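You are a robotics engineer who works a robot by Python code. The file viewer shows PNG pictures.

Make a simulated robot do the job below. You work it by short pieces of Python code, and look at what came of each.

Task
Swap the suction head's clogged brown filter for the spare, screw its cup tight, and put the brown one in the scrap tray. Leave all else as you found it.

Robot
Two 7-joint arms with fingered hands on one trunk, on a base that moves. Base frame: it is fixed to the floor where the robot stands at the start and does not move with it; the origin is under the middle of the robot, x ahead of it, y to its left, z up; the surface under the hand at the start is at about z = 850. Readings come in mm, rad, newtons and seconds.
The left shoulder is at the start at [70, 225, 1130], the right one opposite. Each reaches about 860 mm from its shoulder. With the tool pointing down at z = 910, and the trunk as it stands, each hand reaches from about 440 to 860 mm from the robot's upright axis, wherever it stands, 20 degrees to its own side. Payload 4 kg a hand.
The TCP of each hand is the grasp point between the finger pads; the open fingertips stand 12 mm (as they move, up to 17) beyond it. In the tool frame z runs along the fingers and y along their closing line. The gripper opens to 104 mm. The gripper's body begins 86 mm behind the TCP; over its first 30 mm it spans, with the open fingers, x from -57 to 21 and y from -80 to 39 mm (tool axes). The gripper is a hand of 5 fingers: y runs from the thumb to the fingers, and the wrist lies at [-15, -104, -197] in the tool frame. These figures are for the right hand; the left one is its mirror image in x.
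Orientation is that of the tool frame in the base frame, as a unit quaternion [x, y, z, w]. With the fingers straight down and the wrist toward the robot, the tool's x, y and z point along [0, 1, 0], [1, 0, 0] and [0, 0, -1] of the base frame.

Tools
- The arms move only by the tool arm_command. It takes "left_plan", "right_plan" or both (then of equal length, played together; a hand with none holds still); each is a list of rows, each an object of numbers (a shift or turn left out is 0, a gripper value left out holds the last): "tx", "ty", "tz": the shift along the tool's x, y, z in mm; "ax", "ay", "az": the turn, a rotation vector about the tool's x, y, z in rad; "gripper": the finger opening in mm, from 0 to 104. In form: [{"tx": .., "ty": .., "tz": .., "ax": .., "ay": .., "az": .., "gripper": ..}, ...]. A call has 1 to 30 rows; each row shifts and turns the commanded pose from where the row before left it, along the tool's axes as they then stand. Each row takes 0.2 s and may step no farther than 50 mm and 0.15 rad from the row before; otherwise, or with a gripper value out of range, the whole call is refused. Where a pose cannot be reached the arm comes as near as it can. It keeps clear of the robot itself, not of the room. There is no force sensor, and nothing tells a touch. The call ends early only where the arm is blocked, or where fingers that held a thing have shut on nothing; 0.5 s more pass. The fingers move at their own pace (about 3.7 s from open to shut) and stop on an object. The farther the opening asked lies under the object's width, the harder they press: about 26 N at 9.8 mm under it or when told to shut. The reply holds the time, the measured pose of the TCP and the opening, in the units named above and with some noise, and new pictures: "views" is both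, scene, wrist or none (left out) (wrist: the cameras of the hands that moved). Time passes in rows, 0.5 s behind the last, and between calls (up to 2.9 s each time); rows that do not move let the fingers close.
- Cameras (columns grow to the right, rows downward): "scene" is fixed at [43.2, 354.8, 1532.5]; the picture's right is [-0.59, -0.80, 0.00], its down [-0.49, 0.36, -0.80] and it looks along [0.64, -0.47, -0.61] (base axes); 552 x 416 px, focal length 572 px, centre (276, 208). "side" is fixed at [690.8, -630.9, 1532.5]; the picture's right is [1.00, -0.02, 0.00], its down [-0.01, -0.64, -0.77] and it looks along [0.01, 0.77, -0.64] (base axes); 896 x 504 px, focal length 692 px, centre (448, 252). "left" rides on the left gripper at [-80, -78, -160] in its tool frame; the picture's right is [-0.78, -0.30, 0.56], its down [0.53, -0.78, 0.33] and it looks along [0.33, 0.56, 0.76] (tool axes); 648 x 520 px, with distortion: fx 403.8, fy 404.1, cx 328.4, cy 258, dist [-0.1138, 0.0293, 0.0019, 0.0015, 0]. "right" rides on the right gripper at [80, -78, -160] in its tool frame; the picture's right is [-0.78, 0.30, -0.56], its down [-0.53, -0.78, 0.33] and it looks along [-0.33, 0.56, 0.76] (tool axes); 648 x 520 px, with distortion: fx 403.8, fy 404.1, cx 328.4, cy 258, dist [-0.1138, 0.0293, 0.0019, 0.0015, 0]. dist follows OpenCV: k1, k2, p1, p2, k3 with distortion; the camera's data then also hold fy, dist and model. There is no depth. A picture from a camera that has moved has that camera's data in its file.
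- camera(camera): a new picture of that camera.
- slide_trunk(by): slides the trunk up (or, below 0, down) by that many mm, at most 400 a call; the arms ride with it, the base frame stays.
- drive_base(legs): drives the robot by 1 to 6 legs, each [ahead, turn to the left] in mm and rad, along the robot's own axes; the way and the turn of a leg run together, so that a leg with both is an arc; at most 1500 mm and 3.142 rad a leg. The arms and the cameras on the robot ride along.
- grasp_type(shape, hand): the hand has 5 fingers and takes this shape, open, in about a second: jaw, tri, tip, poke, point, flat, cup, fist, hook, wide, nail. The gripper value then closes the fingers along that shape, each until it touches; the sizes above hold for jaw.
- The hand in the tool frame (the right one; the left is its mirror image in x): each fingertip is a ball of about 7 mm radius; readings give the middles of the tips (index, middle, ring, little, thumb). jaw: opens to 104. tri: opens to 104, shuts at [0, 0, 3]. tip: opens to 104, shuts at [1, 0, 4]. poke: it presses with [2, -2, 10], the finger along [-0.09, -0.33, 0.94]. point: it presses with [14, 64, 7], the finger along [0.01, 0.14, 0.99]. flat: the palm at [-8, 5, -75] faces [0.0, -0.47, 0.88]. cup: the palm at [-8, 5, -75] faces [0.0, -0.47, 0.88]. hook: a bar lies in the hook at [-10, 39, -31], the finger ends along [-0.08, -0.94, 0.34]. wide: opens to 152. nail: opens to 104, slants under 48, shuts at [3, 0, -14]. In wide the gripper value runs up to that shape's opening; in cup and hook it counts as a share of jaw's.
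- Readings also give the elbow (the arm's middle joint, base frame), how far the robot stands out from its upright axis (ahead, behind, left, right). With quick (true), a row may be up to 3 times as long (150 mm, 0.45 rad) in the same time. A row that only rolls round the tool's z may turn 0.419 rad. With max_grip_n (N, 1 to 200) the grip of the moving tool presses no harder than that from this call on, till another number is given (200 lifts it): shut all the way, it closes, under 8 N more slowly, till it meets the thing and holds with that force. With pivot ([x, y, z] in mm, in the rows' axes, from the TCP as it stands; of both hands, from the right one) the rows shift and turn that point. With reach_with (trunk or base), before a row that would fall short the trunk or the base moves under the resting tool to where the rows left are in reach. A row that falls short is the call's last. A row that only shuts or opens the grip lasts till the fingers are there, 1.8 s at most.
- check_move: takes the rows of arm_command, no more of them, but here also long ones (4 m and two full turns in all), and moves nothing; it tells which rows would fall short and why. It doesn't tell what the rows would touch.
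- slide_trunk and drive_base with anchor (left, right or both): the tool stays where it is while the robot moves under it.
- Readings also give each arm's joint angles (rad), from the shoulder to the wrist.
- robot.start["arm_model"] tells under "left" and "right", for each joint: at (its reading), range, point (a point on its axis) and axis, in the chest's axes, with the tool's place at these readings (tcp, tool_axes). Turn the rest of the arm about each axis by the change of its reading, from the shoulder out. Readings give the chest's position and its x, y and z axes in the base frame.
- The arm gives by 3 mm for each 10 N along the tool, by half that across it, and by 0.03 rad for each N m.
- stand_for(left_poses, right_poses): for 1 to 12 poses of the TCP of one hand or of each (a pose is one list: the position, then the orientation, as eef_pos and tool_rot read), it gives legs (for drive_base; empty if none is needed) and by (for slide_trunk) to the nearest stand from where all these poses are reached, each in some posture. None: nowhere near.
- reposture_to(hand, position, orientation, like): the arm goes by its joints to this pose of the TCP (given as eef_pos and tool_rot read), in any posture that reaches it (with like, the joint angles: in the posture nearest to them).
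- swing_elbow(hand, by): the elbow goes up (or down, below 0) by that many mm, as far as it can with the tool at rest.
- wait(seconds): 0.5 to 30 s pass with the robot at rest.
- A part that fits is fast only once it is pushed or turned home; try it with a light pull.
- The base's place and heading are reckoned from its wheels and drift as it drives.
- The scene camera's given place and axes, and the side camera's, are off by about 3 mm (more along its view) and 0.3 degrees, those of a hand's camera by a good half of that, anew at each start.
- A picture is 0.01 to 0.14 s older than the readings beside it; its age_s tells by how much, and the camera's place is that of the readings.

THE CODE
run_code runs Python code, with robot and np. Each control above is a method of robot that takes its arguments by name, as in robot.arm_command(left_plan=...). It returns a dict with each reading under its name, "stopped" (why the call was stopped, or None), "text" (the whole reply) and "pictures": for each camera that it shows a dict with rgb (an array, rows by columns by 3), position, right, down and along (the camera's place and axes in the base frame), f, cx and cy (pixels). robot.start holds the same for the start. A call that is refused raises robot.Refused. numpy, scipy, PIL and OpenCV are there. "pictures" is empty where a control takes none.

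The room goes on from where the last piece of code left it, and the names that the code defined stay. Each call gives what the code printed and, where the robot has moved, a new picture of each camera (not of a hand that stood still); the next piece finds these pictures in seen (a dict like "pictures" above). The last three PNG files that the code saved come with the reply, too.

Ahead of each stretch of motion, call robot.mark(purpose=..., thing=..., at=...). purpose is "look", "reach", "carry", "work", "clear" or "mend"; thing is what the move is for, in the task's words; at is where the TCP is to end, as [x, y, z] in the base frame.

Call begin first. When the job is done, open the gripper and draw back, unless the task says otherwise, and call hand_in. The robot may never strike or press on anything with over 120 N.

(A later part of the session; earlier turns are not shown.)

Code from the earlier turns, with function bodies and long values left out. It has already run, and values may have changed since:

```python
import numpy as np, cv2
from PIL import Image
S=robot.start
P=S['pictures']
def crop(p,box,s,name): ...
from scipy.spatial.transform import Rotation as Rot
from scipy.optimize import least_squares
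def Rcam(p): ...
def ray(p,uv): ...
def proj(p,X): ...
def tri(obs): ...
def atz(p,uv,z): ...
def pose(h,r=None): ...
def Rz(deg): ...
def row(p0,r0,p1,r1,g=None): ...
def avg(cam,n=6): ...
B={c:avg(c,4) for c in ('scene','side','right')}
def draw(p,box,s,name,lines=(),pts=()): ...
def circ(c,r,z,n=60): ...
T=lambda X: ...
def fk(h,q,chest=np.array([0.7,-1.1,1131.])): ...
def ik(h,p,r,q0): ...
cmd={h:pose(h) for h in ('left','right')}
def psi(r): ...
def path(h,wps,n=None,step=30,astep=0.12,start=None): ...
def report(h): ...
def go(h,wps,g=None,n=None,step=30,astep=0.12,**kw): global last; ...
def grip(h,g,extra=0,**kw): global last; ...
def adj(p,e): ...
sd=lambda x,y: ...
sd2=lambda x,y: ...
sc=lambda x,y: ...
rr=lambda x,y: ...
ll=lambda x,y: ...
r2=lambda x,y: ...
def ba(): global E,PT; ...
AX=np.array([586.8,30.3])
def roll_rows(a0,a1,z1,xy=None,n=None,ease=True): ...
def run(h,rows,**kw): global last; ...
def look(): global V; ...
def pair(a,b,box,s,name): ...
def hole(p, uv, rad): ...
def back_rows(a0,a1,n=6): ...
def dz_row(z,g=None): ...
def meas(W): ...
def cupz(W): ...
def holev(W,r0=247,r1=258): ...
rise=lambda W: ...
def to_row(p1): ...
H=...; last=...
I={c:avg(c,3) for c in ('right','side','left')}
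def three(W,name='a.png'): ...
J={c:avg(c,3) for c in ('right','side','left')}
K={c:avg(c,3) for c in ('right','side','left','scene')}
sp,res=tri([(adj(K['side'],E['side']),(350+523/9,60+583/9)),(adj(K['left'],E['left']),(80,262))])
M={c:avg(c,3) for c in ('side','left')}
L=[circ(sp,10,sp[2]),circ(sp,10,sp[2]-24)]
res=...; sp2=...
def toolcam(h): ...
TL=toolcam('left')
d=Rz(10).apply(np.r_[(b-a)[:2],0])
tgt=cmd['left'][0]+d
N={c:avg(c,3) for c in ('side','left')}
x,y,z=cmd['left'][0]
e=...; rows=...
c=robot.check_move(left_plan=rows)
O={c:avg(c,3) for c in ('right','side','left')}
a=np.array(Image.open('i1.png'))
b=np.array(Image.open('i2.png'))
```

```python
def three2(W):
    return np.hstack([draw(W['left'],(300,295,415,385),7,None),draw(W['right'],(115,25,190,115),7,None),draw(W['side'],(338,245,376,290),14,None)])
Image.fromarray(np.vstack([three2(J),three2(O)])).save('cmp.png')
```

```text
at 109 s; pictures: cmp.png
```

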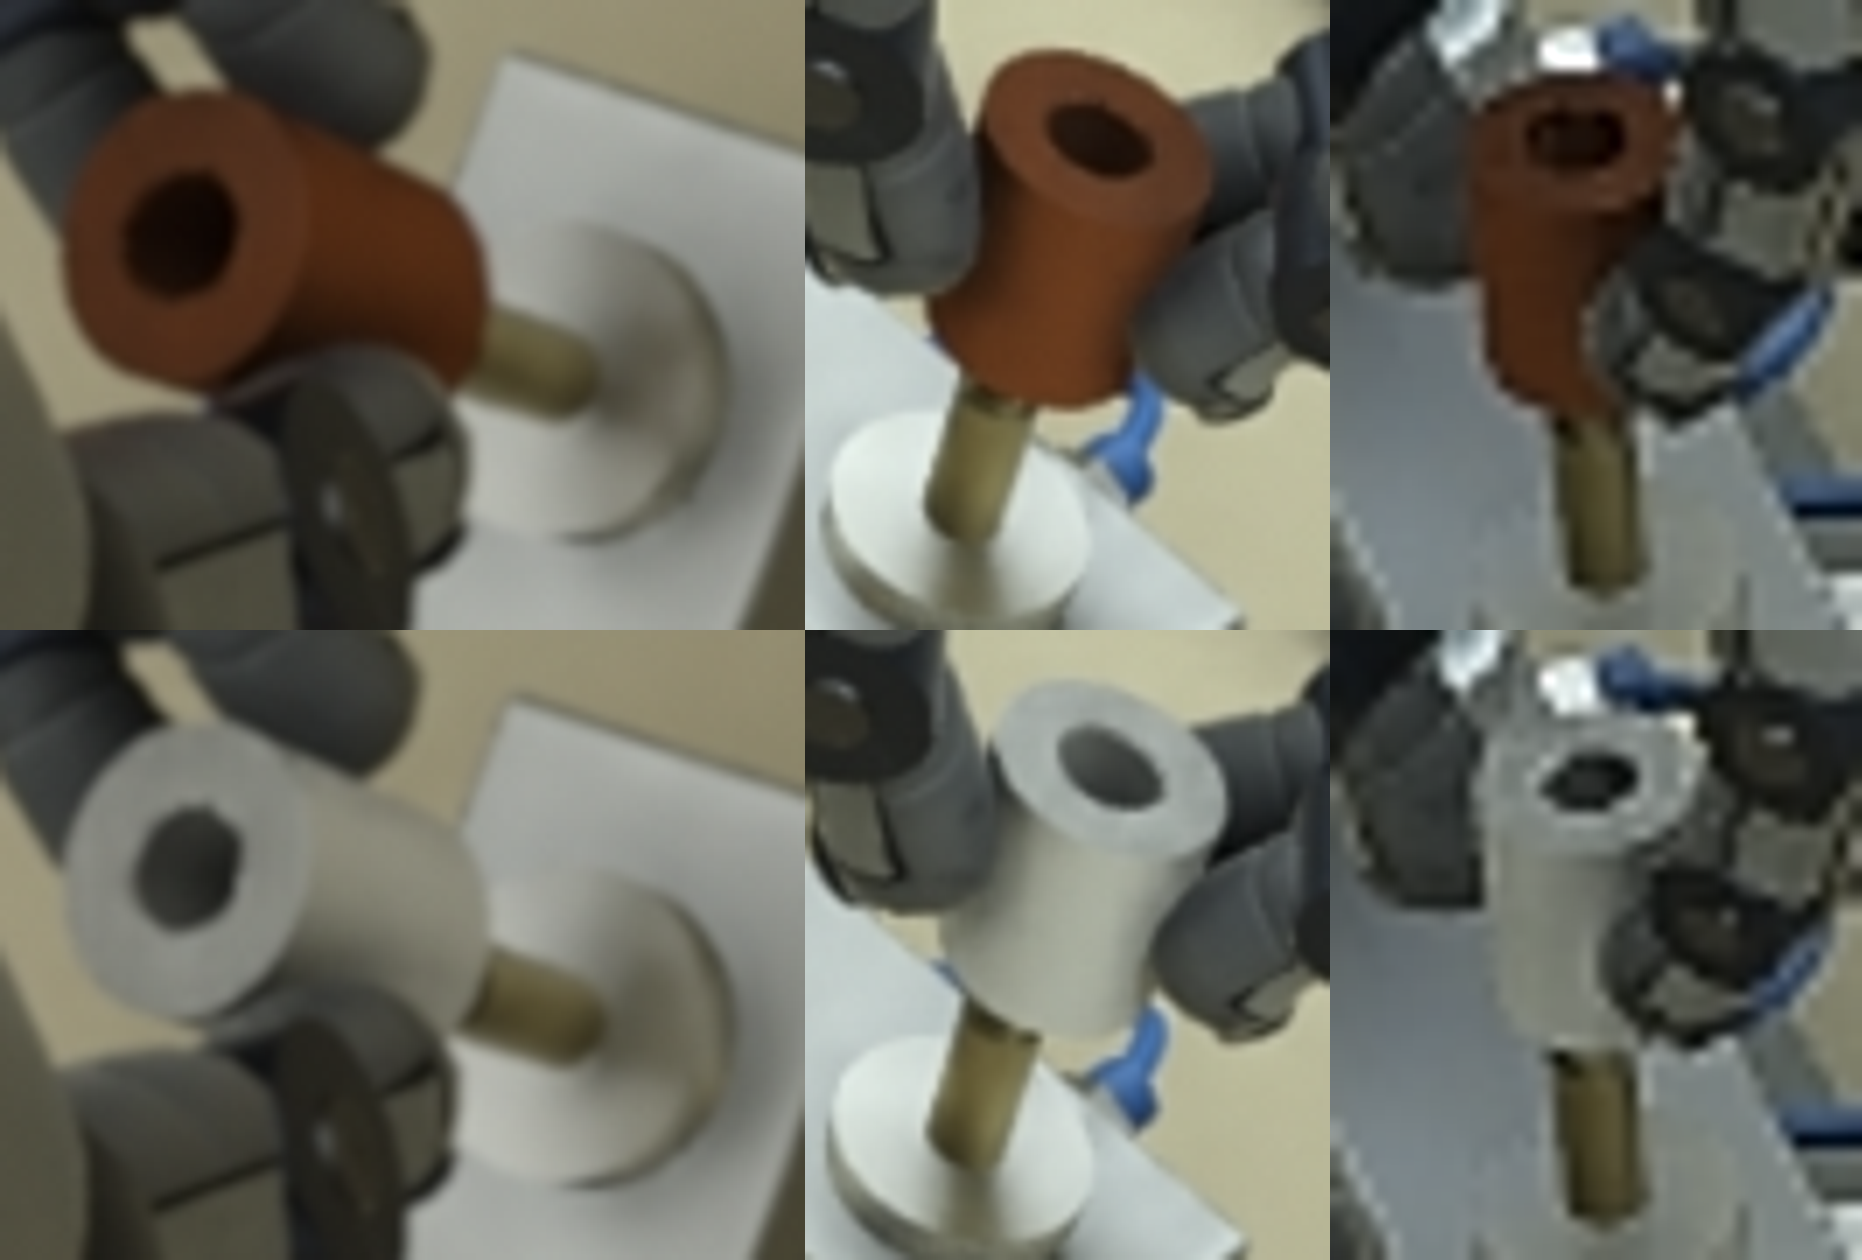

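```python
def shift(a,b,box):
    # sub-pixel shift of a patch from picture a to picture b
    g=lambda p:cv2.GaussianBlur(cv2.resize(cv2.cvtColor(p['rgb'],cv2.COLOR_RGB2GRAY).astype(np.float32),None,fx=5,fy=5,interpolation=cv2.INTER_CUBIC),(0,0),2)
    A_,B_=g(a),g(b); x0,y0,x1,y1=[5*v for v in box]; m=30
    r=cv2.matchTemplate(B_[y0-m:y1+m,x0-m:x1+m],A_[y0:y1,x0:x1],cv2.TM_CCOEFF_NORMED); _,mx,_,loc=cv2.minMaxLoc(r)
    return (np.array(loc)-m)/5,round(mx,2)
for nm,W in (('I',I),('J',J),('K',K),('O',O)): print(nm,shift(H['right'],W['right'],(88,165,112,200)),shift(H['right'],W['right'],(130,125,185,160)))
Image.fromarray(np.hstack([draw(H['right'],(115,50,175,125),12,None),draw(H['side'],(340,260,376,305),20,None)])).save('a.png')
print(hole(H['right'],(146,75),9),hole(H['side'],(356.3,271.5),3.5))
```

```text
I (array([-1.8,  0.6]), 0.97) (array([-2.6,  1.6]), 0.87)
J (array([-2. ,  0.6]), 0.97) (array([-2. ,  0.6]), 0.97)
K (array([-1.2,  0.6]), 0.96) (array([-1.2,  0.4]), 0.87)
O (array([-1.4,  0.2]), 0.98) (array([-1.6,  0.2]), 0.98)
[146.81  73.92] [356.17 271.86]
at 109 s; pictures: a.png
```

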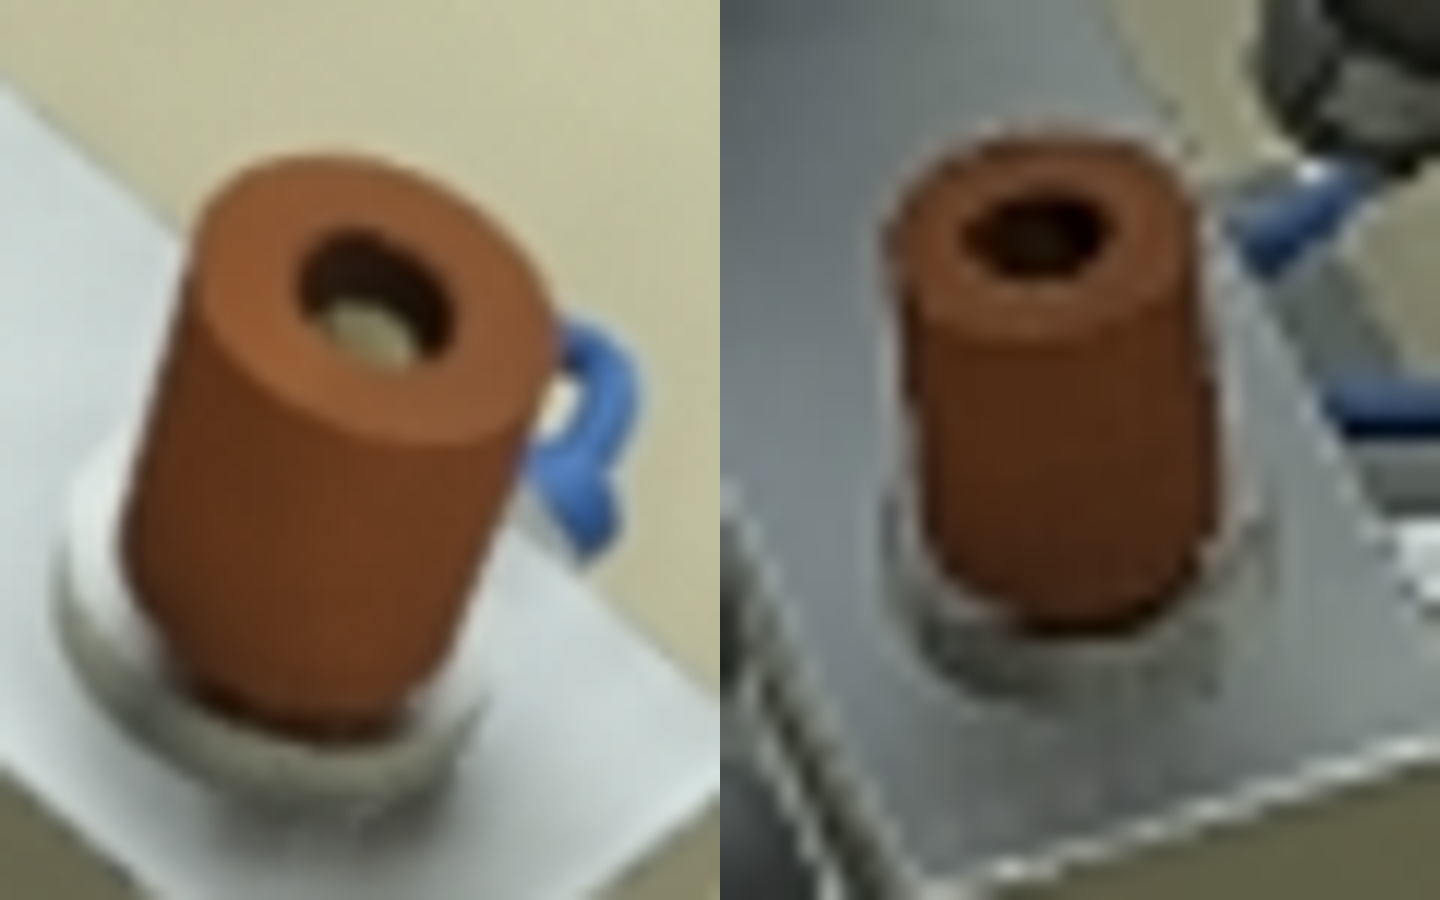

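```python
X0=np.r_[AX,947.3]
cr=adj(H['right'],E['right']); cs=adj(H['side'],E['side'])
o_r=proj(cr,X0)-(146.4,74.9); o_s=proj(cs,X0)-(356.0,271.8)
clH=adj(H['left'],E['left']); dl=(proj(clH,X0)-(371.6,346))-(proj(clH,PT['barFR'])-(382.8,307.4))
print(o_r,o_s,dl)
for nm,W,ur,sh,us,ul,uc in (('J',J,(115+296/7,25+140/7),(-2,.6),(338+245/14,245+138/14),(300+182/7,295+236/7),(372.6,301.9)),('O',O,(115+306/7,25+136/7),(-1.5,.2),(338+260/14,245+151/14),(326.9,329.0),(373.3,303.9))):
    cl=adj(W['left'],E['left']); o_l=proj(cl,PT['barFR'])-uc+dl
    print(nm,tri([(cr,np.array(ur)-sh+o_r),(cs,np.array(us)+o_s),(cl,np.array(ul)+o_l)]))
```

```text
[-0.66417829 -0.39430418] [ 0.15643744 -0.16833289] [ 0.61254519 -0.99433274]
J (array([588.8,  30.4, 975.4]), [array([-0.2, -0.7]), array([0.2, 0.1]), array([ 0.9, -0.3])])
O (array([589.8,  30.2, 974.4]), [array([0.2, 0.7]), array([-0. , -0.2]), array([-0.3,  0.1])])
at 109 s; pictures: none, as the robot has not moved
```

```python
def off(p,o,rgb): q=dict(p); q['cx']=p['cx']-o[0]; q['cy']=p['cy']-o[1]; q['rgb']=rgb; return q
cl=adj(O['left'],E['left']); o_l=proj(cl,PT['barFR'])-(373.3,303.9)+dl
G_=(0,255,0)
L=[circ((589.8,30.2),10,974.4),circ((589.8,30.2),10,950.4),(circ(AX,3.75,923.3),G_),(circ(AX,3.75,942),G_),(circ(AX,12.5,923.3),G_)]
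Image.fromarray(np.hstack([draw(off(cl,o_l,O['left']['rgb']),(300,295,415,395),7,None,L),draw(off(cr,o_r-(-1.5,.2),O['right']['rgb']),(110,25,190,125),7,None,L),draw(off(cs,o_s,O['side']['rgb']),(338,247,376,297),14,None,L)])).save('ov.png')
draw(off(cr,o_r-(-1.2,.5),K['right']['rgb']),(110,60,180,130),12,'ov2.png',L[2:])
```

```text
at 109 s; pictures: ov.png, ov2.png
```

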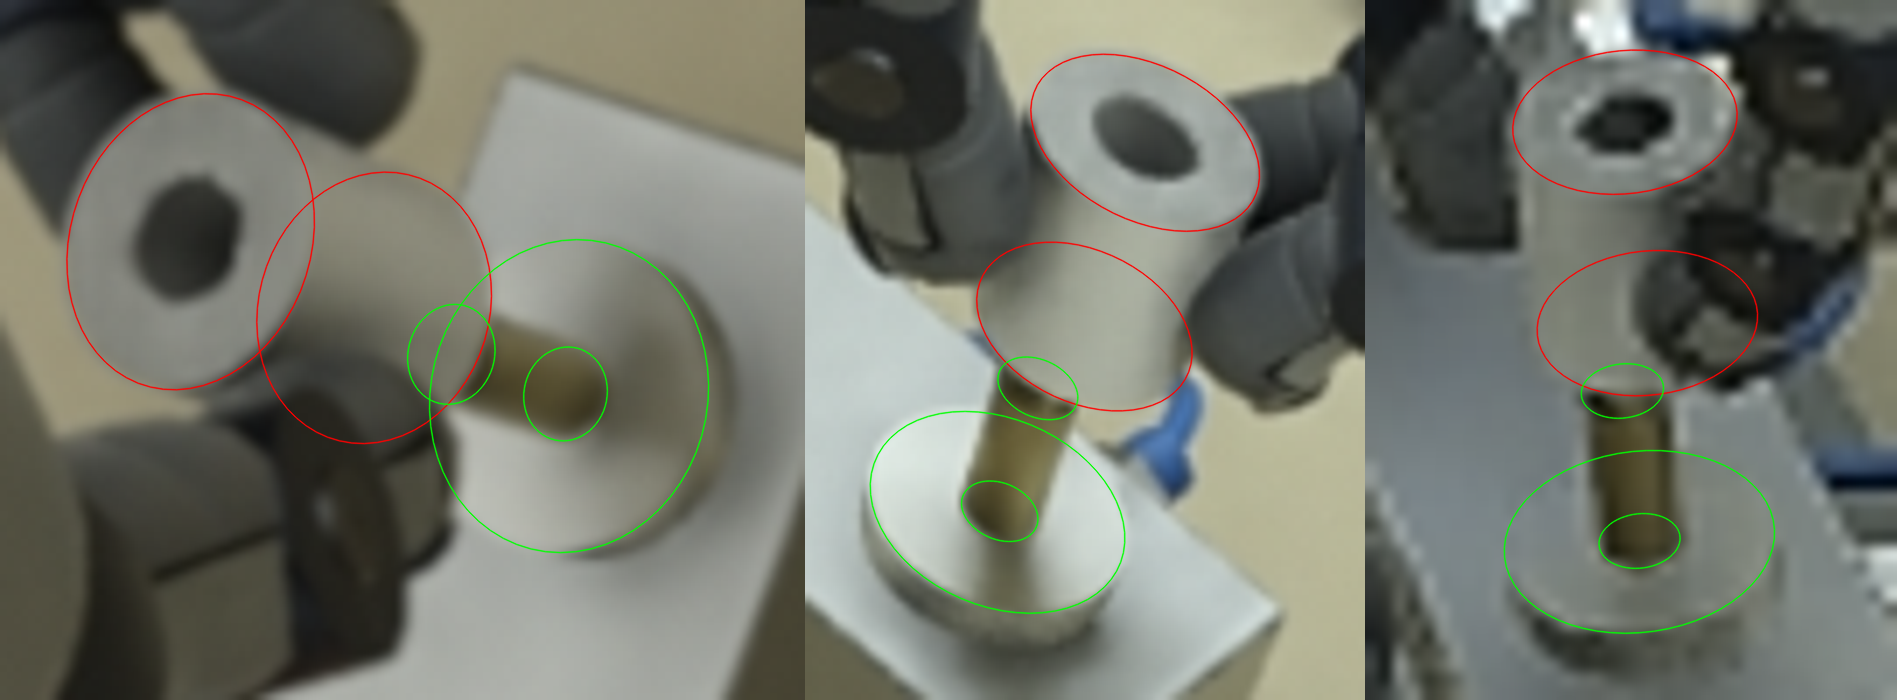

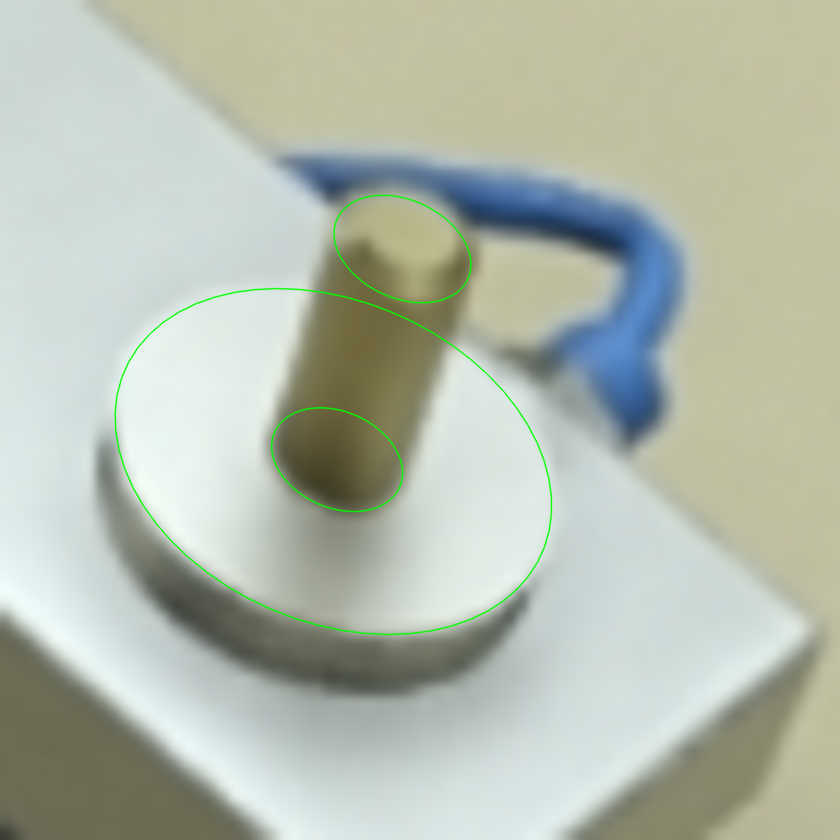

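```python
go('left',[([583.9,30.4,966],Rz(-20))],n=2)
def spare_pos(W,guess):
    sh=shift(H['right'],W['right'],(88,165,112,200))[0]
    cR=off(cr,o_r-sh,W['right']['rgb']); cS=off(cs,o_s,W['side']['rgb'])
    ur=hole(W['right'],proj(cR,guess),10); us=hole(W['side'],proj(cS,guess),3.8); ul=hole(W['left'],(327,329),12)
    cl=adj(W['left'],E['left']); clO=adj(O['left'],E['left'])
    bO=hole(O['left'],(476,376),4); ob=(proj(clO,PT['barFR'])-(373.3,303.9)+dl)-(proj(clO,PT['boltNR'])-bO)
    b=hole(W['left'],proj(cl,PT['boltNR'])-(proj(clO,PT['boltNR'])-bO),4)
    cL=off(cl,proj(cl,PT['boltNR'])-b+ob,W['left']['rgb'])
    X,res=tri([(cR,ur),(cS,us),(cL,ul)]); print(X,res,tri([(cR,ur),(cS,us)])[0])
    L=[circ(X,10,X[2]),circ(X,10,X[2]-24),(circ(AX,4,923.3),G_),(circ(AX,4,942),G_),(circ(AX,12.5,923.3),G_)]
    Image.fromarray(np.hstack([draw(cL,(300,295,415,395),7,None,L),draw(cR,(110,25,190,125),7,None,L),draw(cS,(338,247,376,297),14,None,L)])).save('ov%d.png'%int(last['time']))
    return X
O2={c:avg(c,3) for c in ('right','side','left')}
X=spare_pos(O2,[587.2,30.3,970])
```

```text
left t 110.2 pos [586.   31.3 965.4] psi -20.2 err [ 2.1  0.9 -0.6] [ 0.04 -0.25 -0.2 ] w 14.3 stopped None
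  tips [[-7.6, 13.1, 2.2], [9.3, 12.7, 2.9], [0.0, -14.1, 1.9], [25.0, -4.0, -66.0]] q [1.222, 0.393, -1.018, 1.728, 0.824, -1.541, 0.731]
[587.3  30.9 969.7] [array([-0.1, -0.4]), array([ 0.2, -0.1]), array([ 1. , -0.1])] [587.1  30.4 970. ]
at 110 s; pictures: scene, left, side, ov110.png
```

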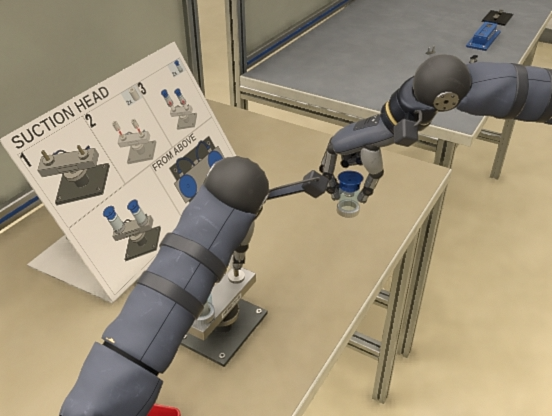

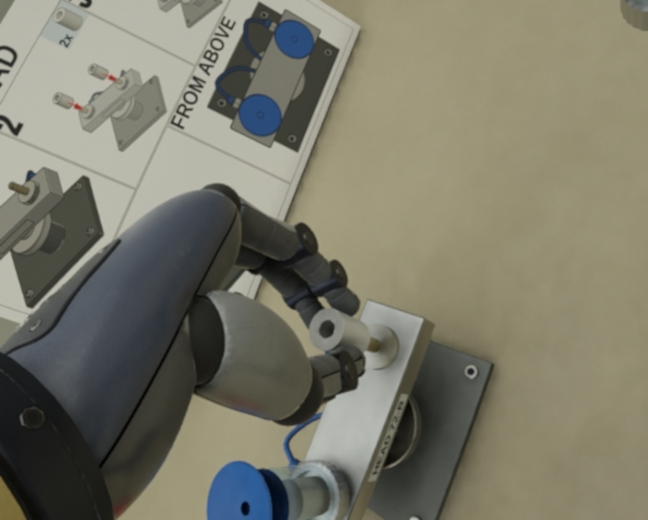

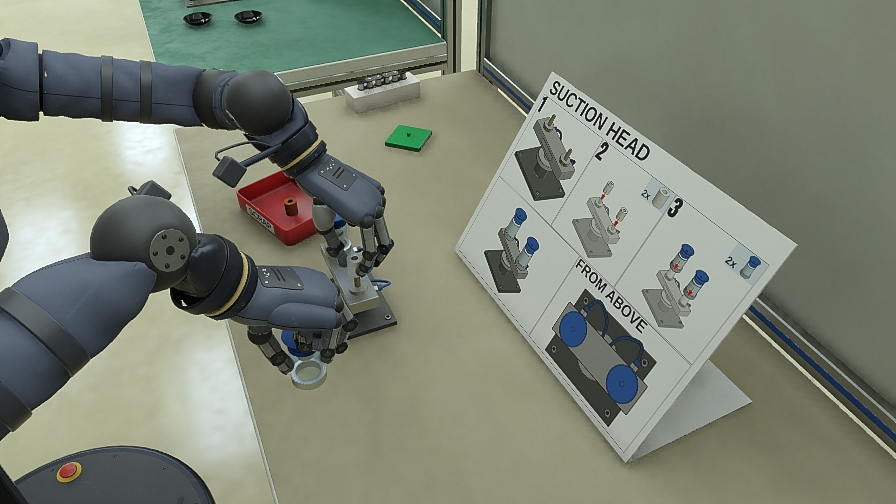

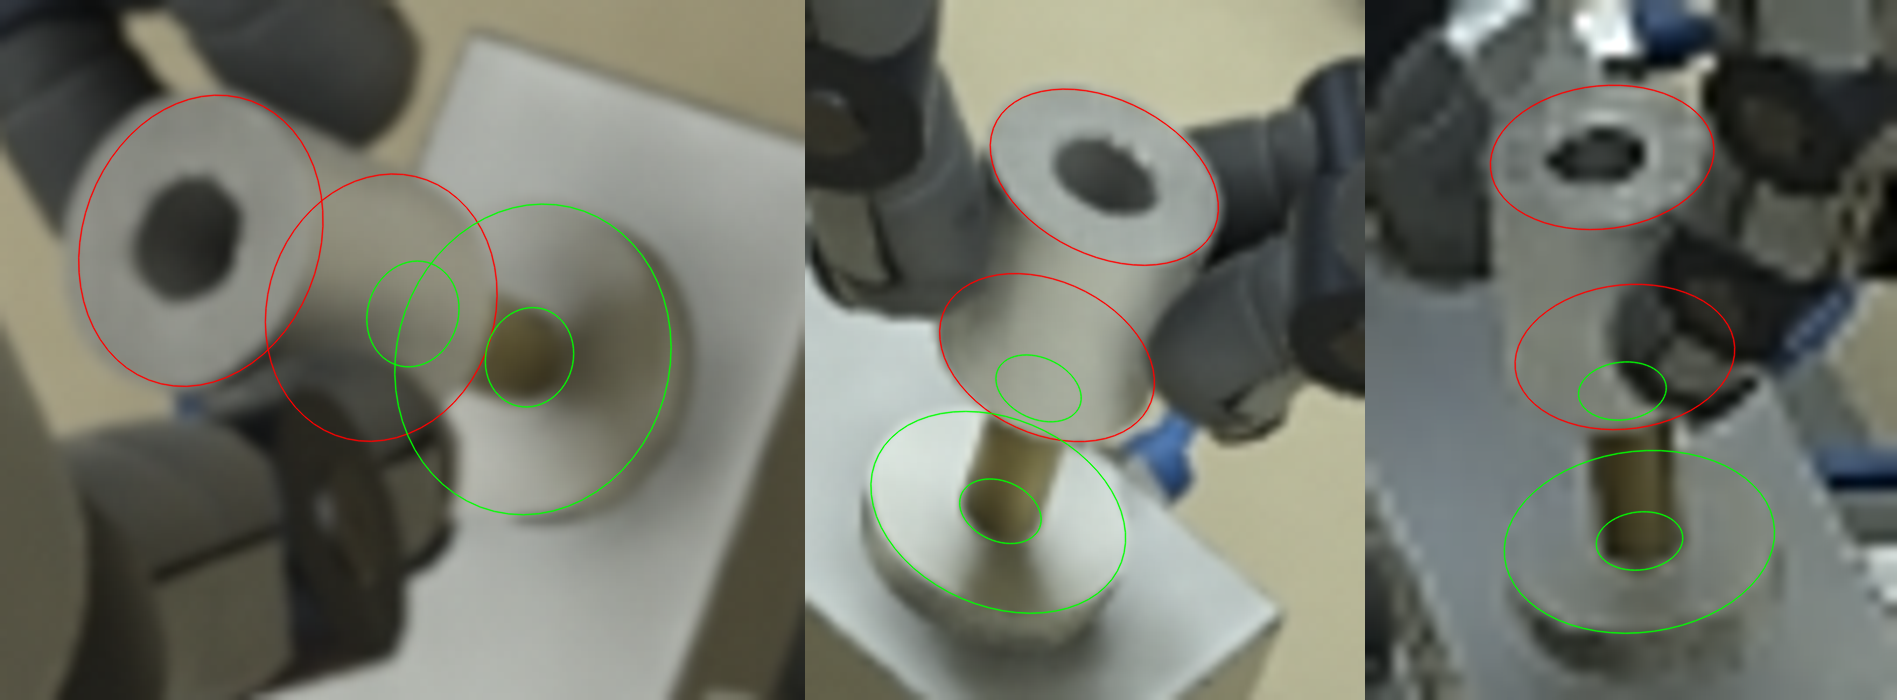

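```python
r1,e1=path('left',[([583.6,30.1,964.5],Rz(-20))],n=1)
r2_,e2=path('left',[([583.6,30.1,941.8],Rz(-20))],n=8,start=e1); cmd['left']=e2
run('left',r1+r2_)
O3={c:avg(c,3) for c in ('right','side','left')}
X=spare_pos(O3,[586.8,30.3,947.5])
```

```text
left t 112.3 pos [585.5  31.4 943.2] psi -20.1 err [1.9 1.3 1.4] [ 0.13 -0.19 -0.11] w 14.4 stopped None
  tips [[-7.6, 13.1, 2.2], [9.3, 12.7, 2.9], [0.0, -14.1, 1.9], [25.0, -4.0, -66.0]] q [1.183, 0.398, -1.037, 1.728, 0.792, -1.51, 0.733]
  fk [584.7  32.1 942.8] -20.1
[587.1  30.6 946.9] [array([0.6, 0. ]), array([-0., -0.]), array([0.5, 0.6])] [587.   31.1 946.3]
at 112 s; pictures: scene, left, side, ov112.png
```

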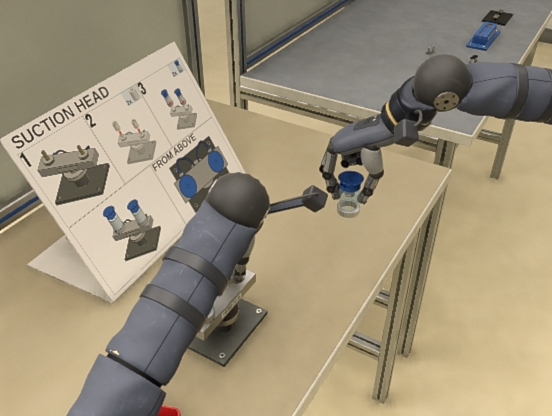

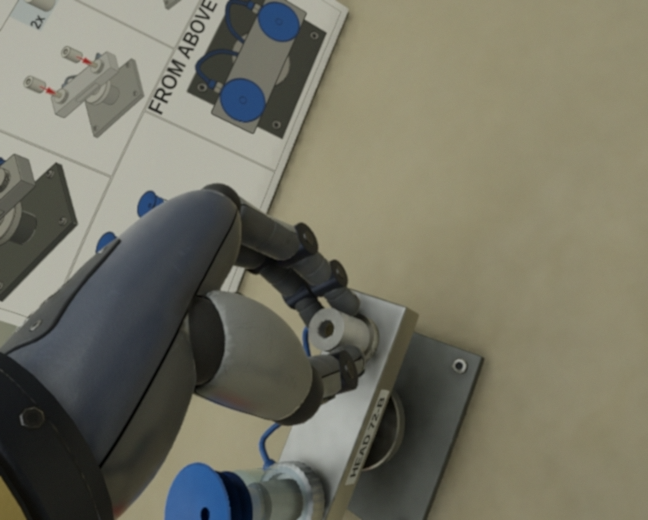

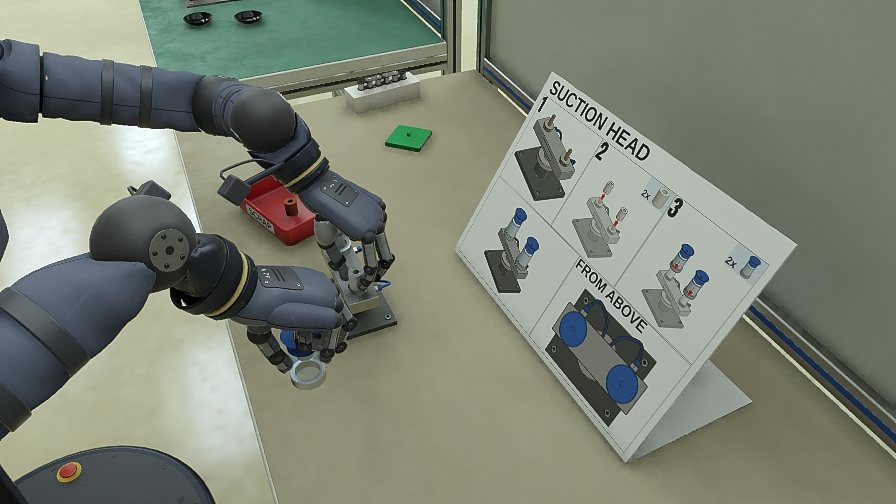

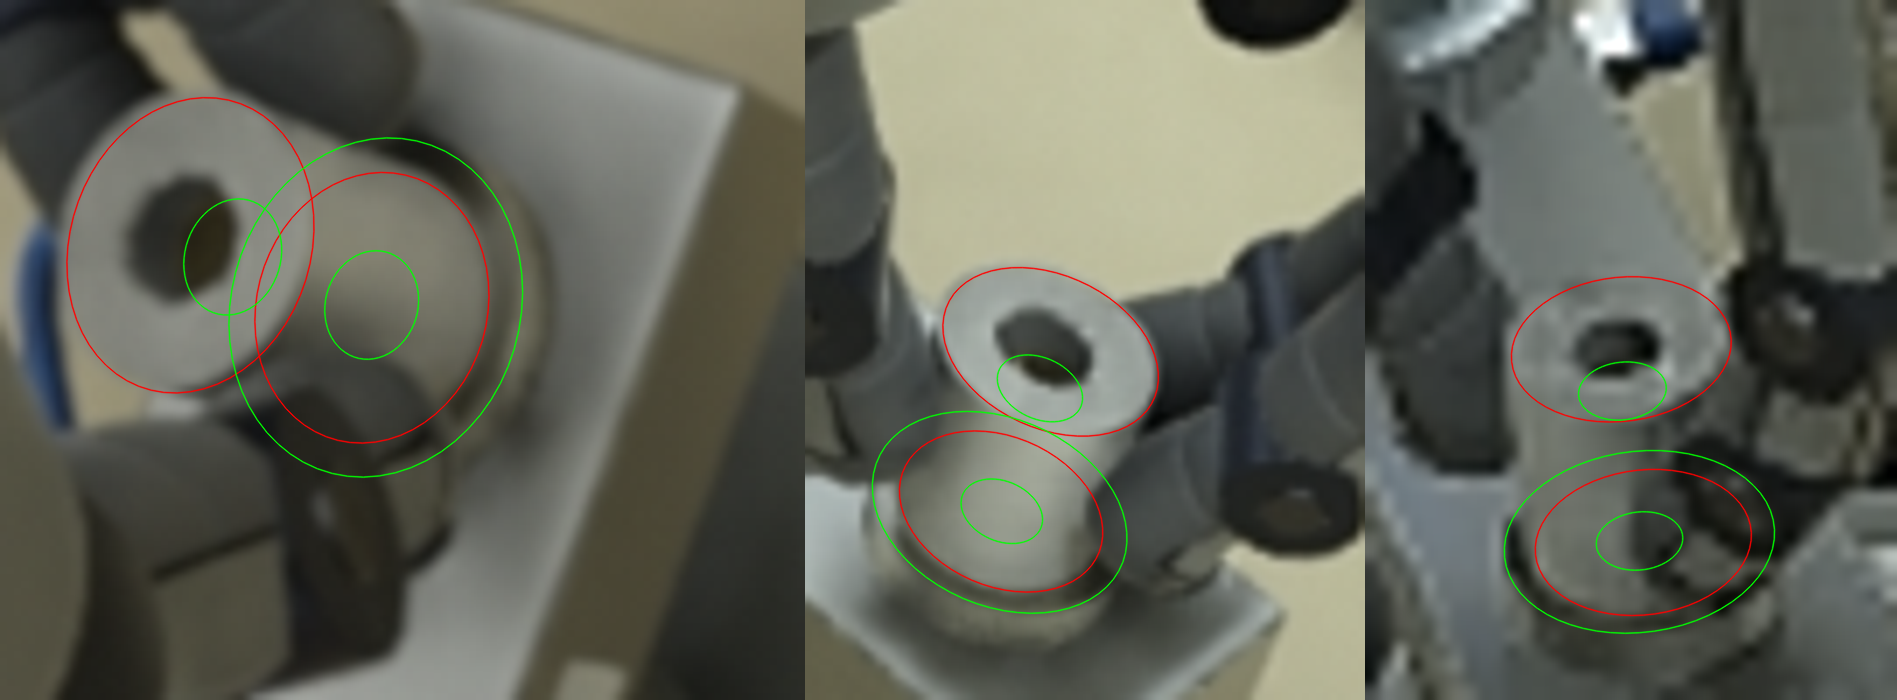

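```python
print(hole(O3['right'],(352,319),9))
TILT=Rot.from_rotvec([0,np.radians(2.7),0])
lr_,el=path('left',[([584,31,985],Rz(-20)),([575,60,1025],Rz(-20)),([500,250,1050],Rz(-20))],n=14)
rr_,er=path('right',[([584,12,1012],Rz(48)*TILT),([586.1,30.2,994],Rz(50)*TILT)],n=11)
rr_=[dict(tx=0.)]*9+rr_; lr_=lr_+[dict(tx=0.)]*(len(rr_)-len(lr_))
c=robot.check_move(left_plan=lr_+[dict(tx=0.)],right_plan=rr_+[dict(tz=36.)]); print(c['text'][:200])
assert c['text'].startswith('every')
robot.mark(purpose='clear',thing='spare filter on the pin',at=[500,250,1050])
grip('left',34)
robot.mark(purpose='carry',thing='cup back over the new filter',at=[586,30,959])
last=robot.arm_command(left_plan=lr_,right_plan=rr_); cmd['left']=el; cmd['right']=er
report('left');report('right')
Q={c:avg(c,4) for c in ('right','scene','side','left')}; Qr=last
```

```text
[352.22 319.97]
every row is in reach
left fingertips at the last pose, as now bent (base frame): [[510.0, 239.0, 1047.0], [516.0, 255.0, 1047.0], [506.0, 276.0, 1116.0], [508.0, 288.0, 1121.0], [488.0, 256.0, 1048.0
left t 113.6 pos [585.7  30.4 941.5] psi -20.1 err [ 2.1  0.3 -0.3] [ 0.16 -0.03 -0.11] w 35.8 stopped None
  tips [[-7.7, 24.1, 3.4], [9.2, 23.9, 3.4], [-0.1, -24.2, 1.3], [25.0, -5.9, -59.0]] q [1.182, 0.398, -1.037, 1.728, 0.792, -1.51, 0.733]
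left t 118.1 pos [ 500.3  251.3 1048.8] psi -20.1 err [ 0.3  1.3 -1.2] [ 0.16 -0.03 -0.11] w 36.0 stopped None
  tips [[-7.7, 24.1, 3.4], [9.2, 23.9, 3.4], [-0.1, -24.2, 1.3], [24.9, -7.5, -56.1]] q [1.152, 1.005, -0.635, 2.056, 1.281, -1.627, 0.494]
right t 118.1 pos [586.4  30.2 994.7] psi 49.5 err [0.3 0.  0.7] [ 0.05 -0.15 -0.5 ] w 20.1 stopped None
  tips [[8.9, 17.8, 3.5], [-7.6, 18.2, 4.0], [0.9, -21.2, 3.8], [-24.8, -5.0, -66.0]] q [1.632, 0.389, -1.471, 1.496, -1.655, 1.061, -2.852]
at 118 s; pictures: scene, right, left, side
```

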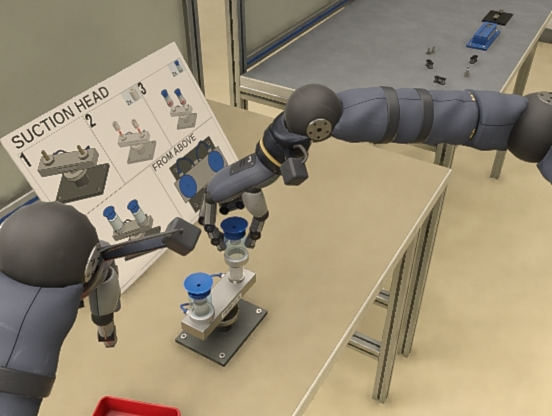

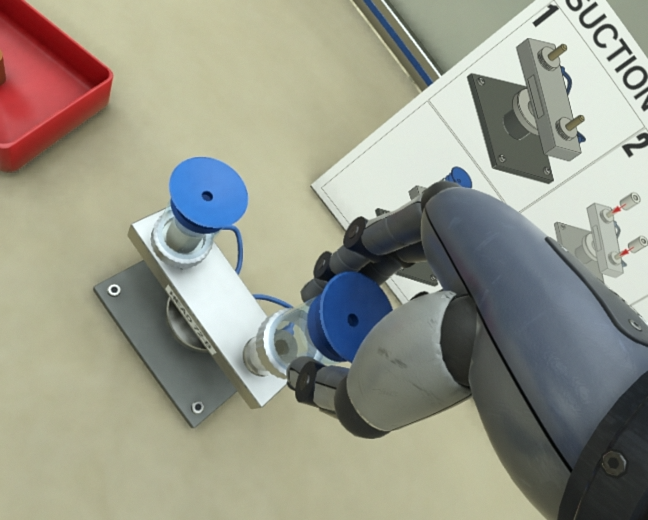

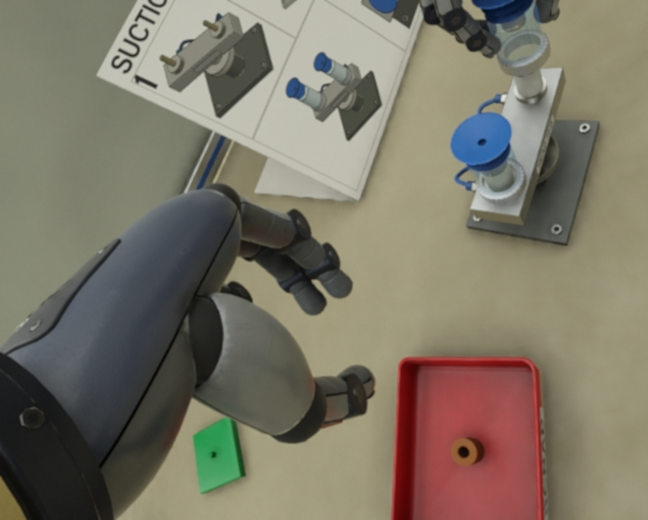

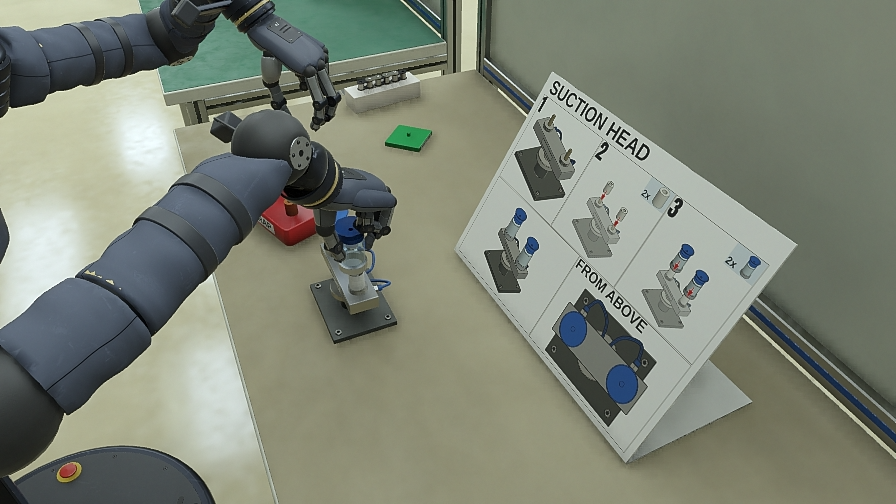

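```python
def pnp(p,e,feats):
    c0=adj(p,e); obs=[(PT[n],hole(p,uv if uv is not None else proj(c0,PT[n]),rad)) for n,uv,rad in feats]
    sig=np.array([1.2,1.2,1.2,.003,.003,.003])
    s=least_squares(lambda x:np.r_[x/sig,np.concatenate([(proj(adj(c0,x),X)-uv)/.3 for X,uv in obs])],np.zeros(6),x_scale=sig)
    return adj(c0,s.x)
def cupL(dz,xy=AX): return [circ(xy,20,981.3+dz),circ(xy,2.5,977.2+dz),circ(xy,18,926.5+dz),circ(xy,18,916.8+dz)]
def overlay(W,dz,name,xy=AX,rf=None):
    L=cupL(dz,xy)+[(circ(AX,12.5,923.3),G_)]
    cL=pnp(W['left'],E['left'],[('holeW',(481,142),6),('boltNL',(556,229),3.5),('boltNR',(584,128),3.5)])
    ims=[draw(adj(W['scene'],E['scene']),(212,208,260,292),10,None,L),draw(adj(W['side'],E['side']),(330,214,380,298),10,None,L),draw(cL,(480,0,565,120),7,None,L)]
    Image.fromarray(np.hstack(ims)).save(name)
overlay(Q,39.5,'q1.png')
cR=pnp(Q['right'],E['right'],[('holeW',(207,196),8),('boltNL',(114,290),4),('boltNR',(198,407),4)])
draw(cR,(230,260,400,400),6,'q2.png',cupL(39.5)+[(circ(AX,12.5,923.3),G_)])
L=cupL(0); Image.fromarray(np.hstack([draw(adj(B['scene'],E['scene']),(212,208,260,292),10,None,L),draw(adj(B['side'],E['side']),(330,214,380,298),10,None,L)])).save('q3.png')
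```

```text
at 118 s; pictures: q1.png, q2.png, q3.png
```

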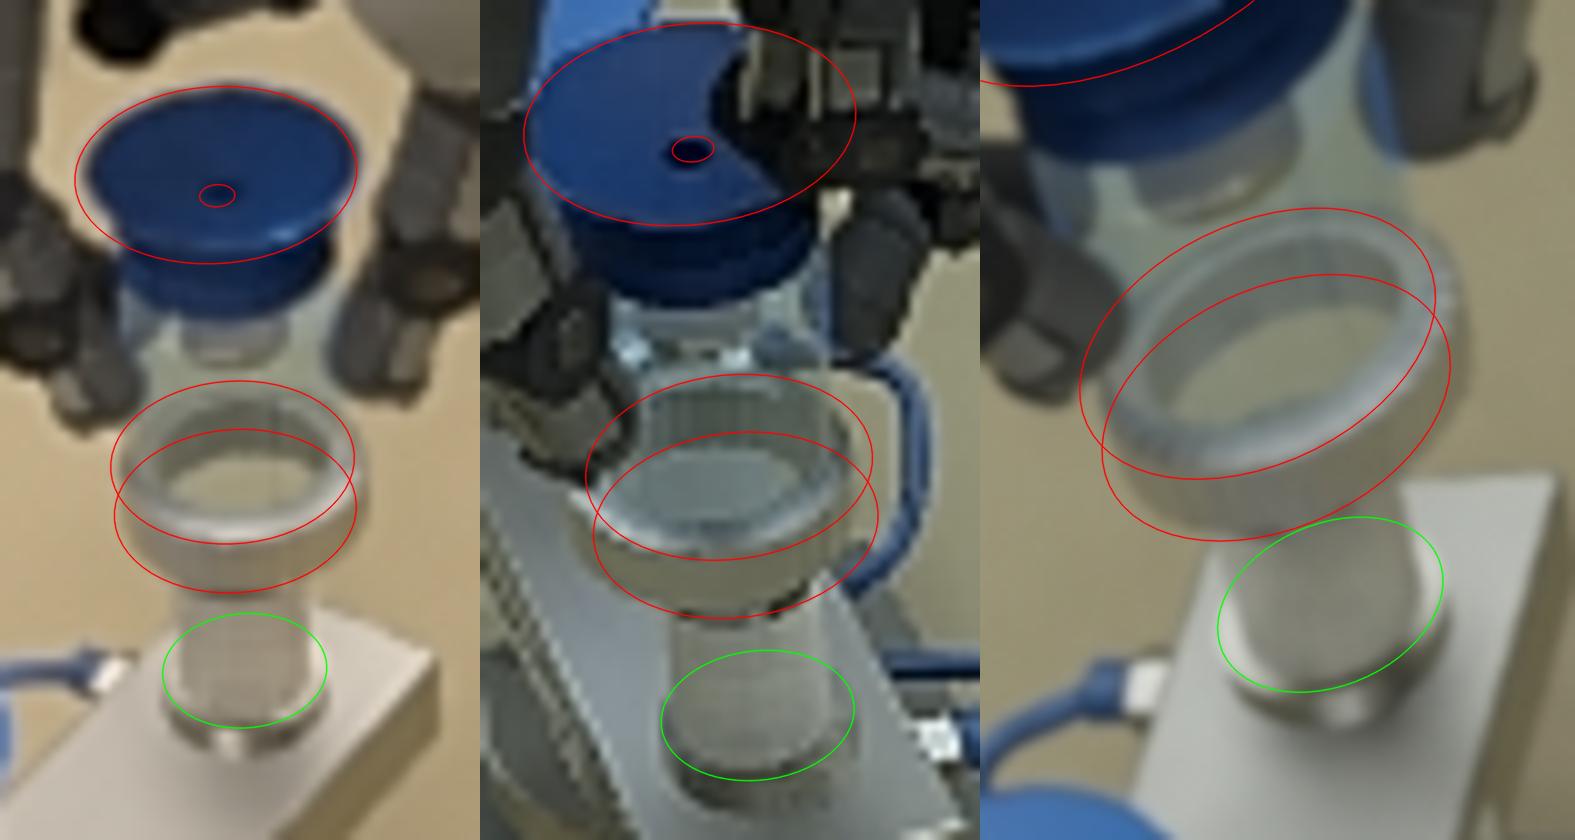

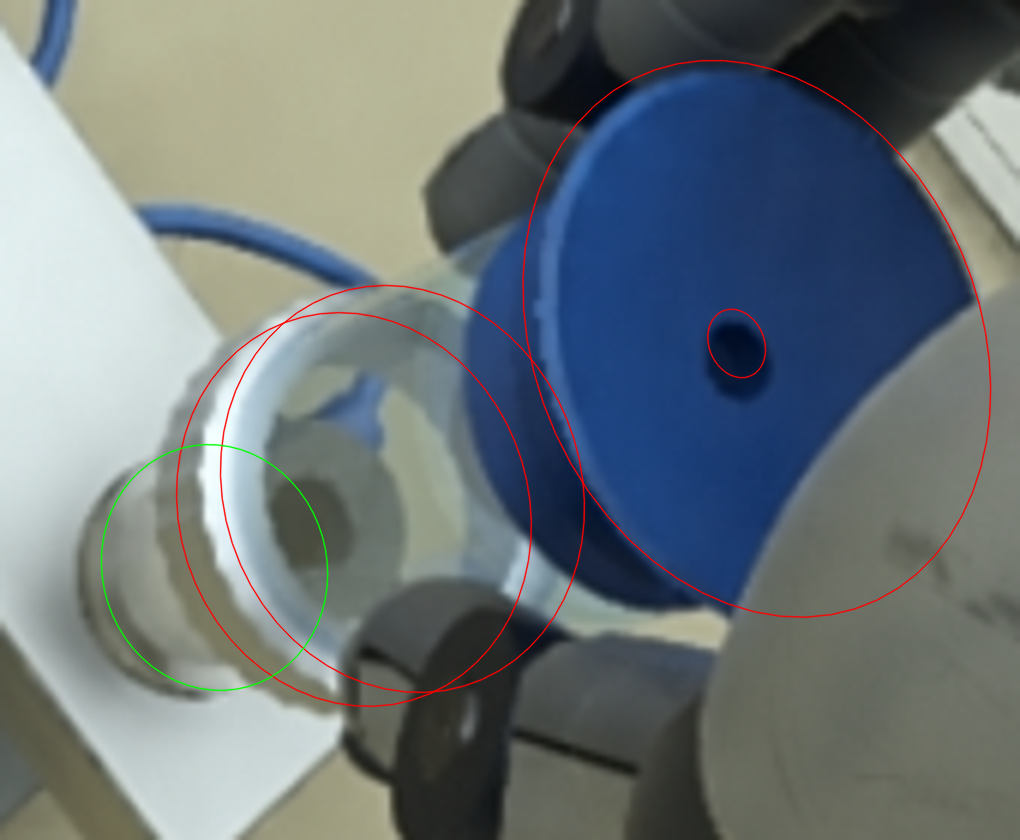

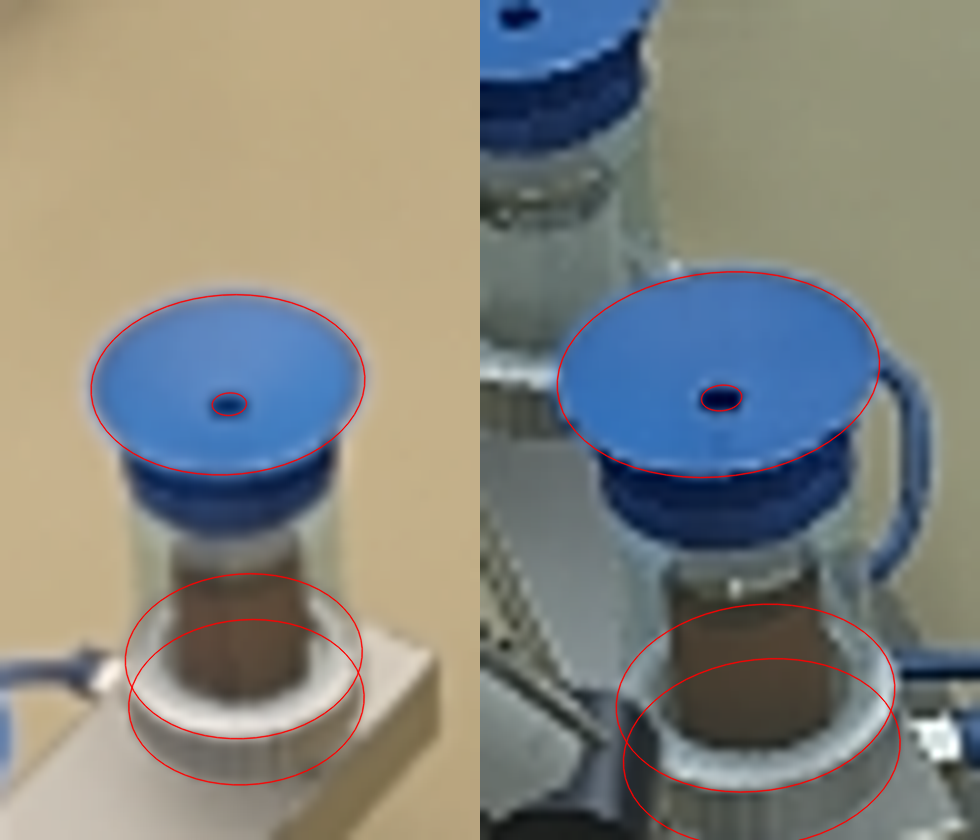

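```python
cL=pnp(Q['left'],E['left'],[('holeW',(481,142),6),('boltNL',(556,229),3.5),('boltNR',(584,128),3.5)])
cS=adj(Q['side'],E['side']); cC=adj(Q['scene'],E['scene'])
f_=lambda b,s,pts:np.array(pts,float)/s+b
data=[(cR,0,977.2,f_((230,260),6,[(739,365)]),.3),
(cR,20,981,f_((230,260),6,[(535,310),(556,180),(620,97),(725,68),(800,85),(900,160),(970,290),(575,470),(650,560),(720,608)]),1.5),
(cR,18.2,926.5,f_((230,260),6,[(199,470),(215,385),(260,325),(208,555),(250,630),(310,682)]),1),
(cR,18.2,916.8,f_((230,260),6,[(156,500),(175,405),(172,590),(230,670),(310,715)]),1),
(cC,20,981.3,f_((212,208),10,[(86,170),(357,165),(225,88),(220,254)]),.5),
(cC,18.2,921,f_((212,208),10,[(120,490),(367,490)]),.4),(cC,18.2,916.8,f_((212,208),10,[(240,594)]),.4),
(cS,0,977.2,f_((330,214),10,[(210,153)]),.25),(cS,18.2,916.8,f_((330,214),10,[(250,617)]),.4),
(cL,18.2,926.5,f_((480,0),7,[(122,390),(480,290),(340,213),(245,477)]),.8),(cL,18.2,916.8,f_((480,0),7,[(488,350),(245,537),(130,470)]),.8)]
def cuppts(x,r,z): 
    return Rot.from_rotvec([x[3],x[4],0]).apply(circ((0,0),r,z-916.8,720))+x[:3]
def fitcup(data,x0):
    def f(x):
        o=[]
        for c,r,z,uv,s in data:
            q=proj(c,cuppts(x,r,z))
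            if r==0: o+=list((q[0]-uv[0])/s)
            else:
                for p in uv:
                    k=np.linalg.norm(q[:-1]-p,axis=1).argmin(); t=q[k+1]-q[k]; t/=np.linalg.norm(t); o.append(((p-q[k])@[t[1],-t[0]])/s)
        return np.array(o)
    s=least_squares(f,x0,x_scale=[1,1,1,.02,.02]); print(s.x[:3].round(1),np.degrees(s.x[3:]).round(1),s.fun.round(1)); return s.x
xc=fitcup(data,[586,30,956,0,0])
```

```text
[584.2  30.3 956.6] [1.3 2.1] [ 0.9 -1.8  0.3 -0.5 -1.1 -1.1 -1.2 -1.1 -0.5  0.4  1.3  1.4 -0.2 -0.7
 -0.5 -0.7 -0.5 -0.4  0.7  0.2  0.3  0.3 -0.4  0.3  1.8  0.3 -0.1 -0.4
 -0.2  0.9 -0.7  0.4  0.3  1.2 -0.6  0.2  0.1  0.6  1.  -1.7]
at 118 s; pictures: none, as the robot has not moved
```

```python
r1,e1=path('right',[([587.3,31.0,987],Rz(50))],n=2)
r2_,e2=path('right',[([587.3,31.0,962.5],Rz(50))],n=6,start=e1); cmd['right']=e2
run('right',r1+r2_)
Q2={c:avg(c,4) for c in ('right','scene','side','left')}
print(rise(Q2),hole(Q2['right'],(353,321),9))
overlay(Q2,8.3,'q1.png')
cR=pnp(Q2['right'],E['right'],[('holeW',None,8),('boltNL',None,4),('boltNR',None,4)])
draw(cR,(230,260,400,400),6,'q2.png',cupL(8.3)+[(circ(AX,12.5,923.3),G_)]);
```

```text
right t 119.9 pos [586.8  31.3 961.4] psi 49.8 err [-0.5  0.3 -1.1] [ 0.25  0.03 -0.24] w 19.9 stopped None
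  tips [[8.9, 17.8, 3.5], [-7.6, 18.2, 4.0], [0.9, -21.2, 3.8], [-24.8, -5.0, -66.0]] q [1.593, 0.389, -1.513, 1.527, -1.74, 1.014, -2.824]
  fk [585.8  32.6 962.1] 49.9
7.17 [353.01 319.6 ]
at 120 s; pictures: scene, right, side, q1.png, q2.png
```

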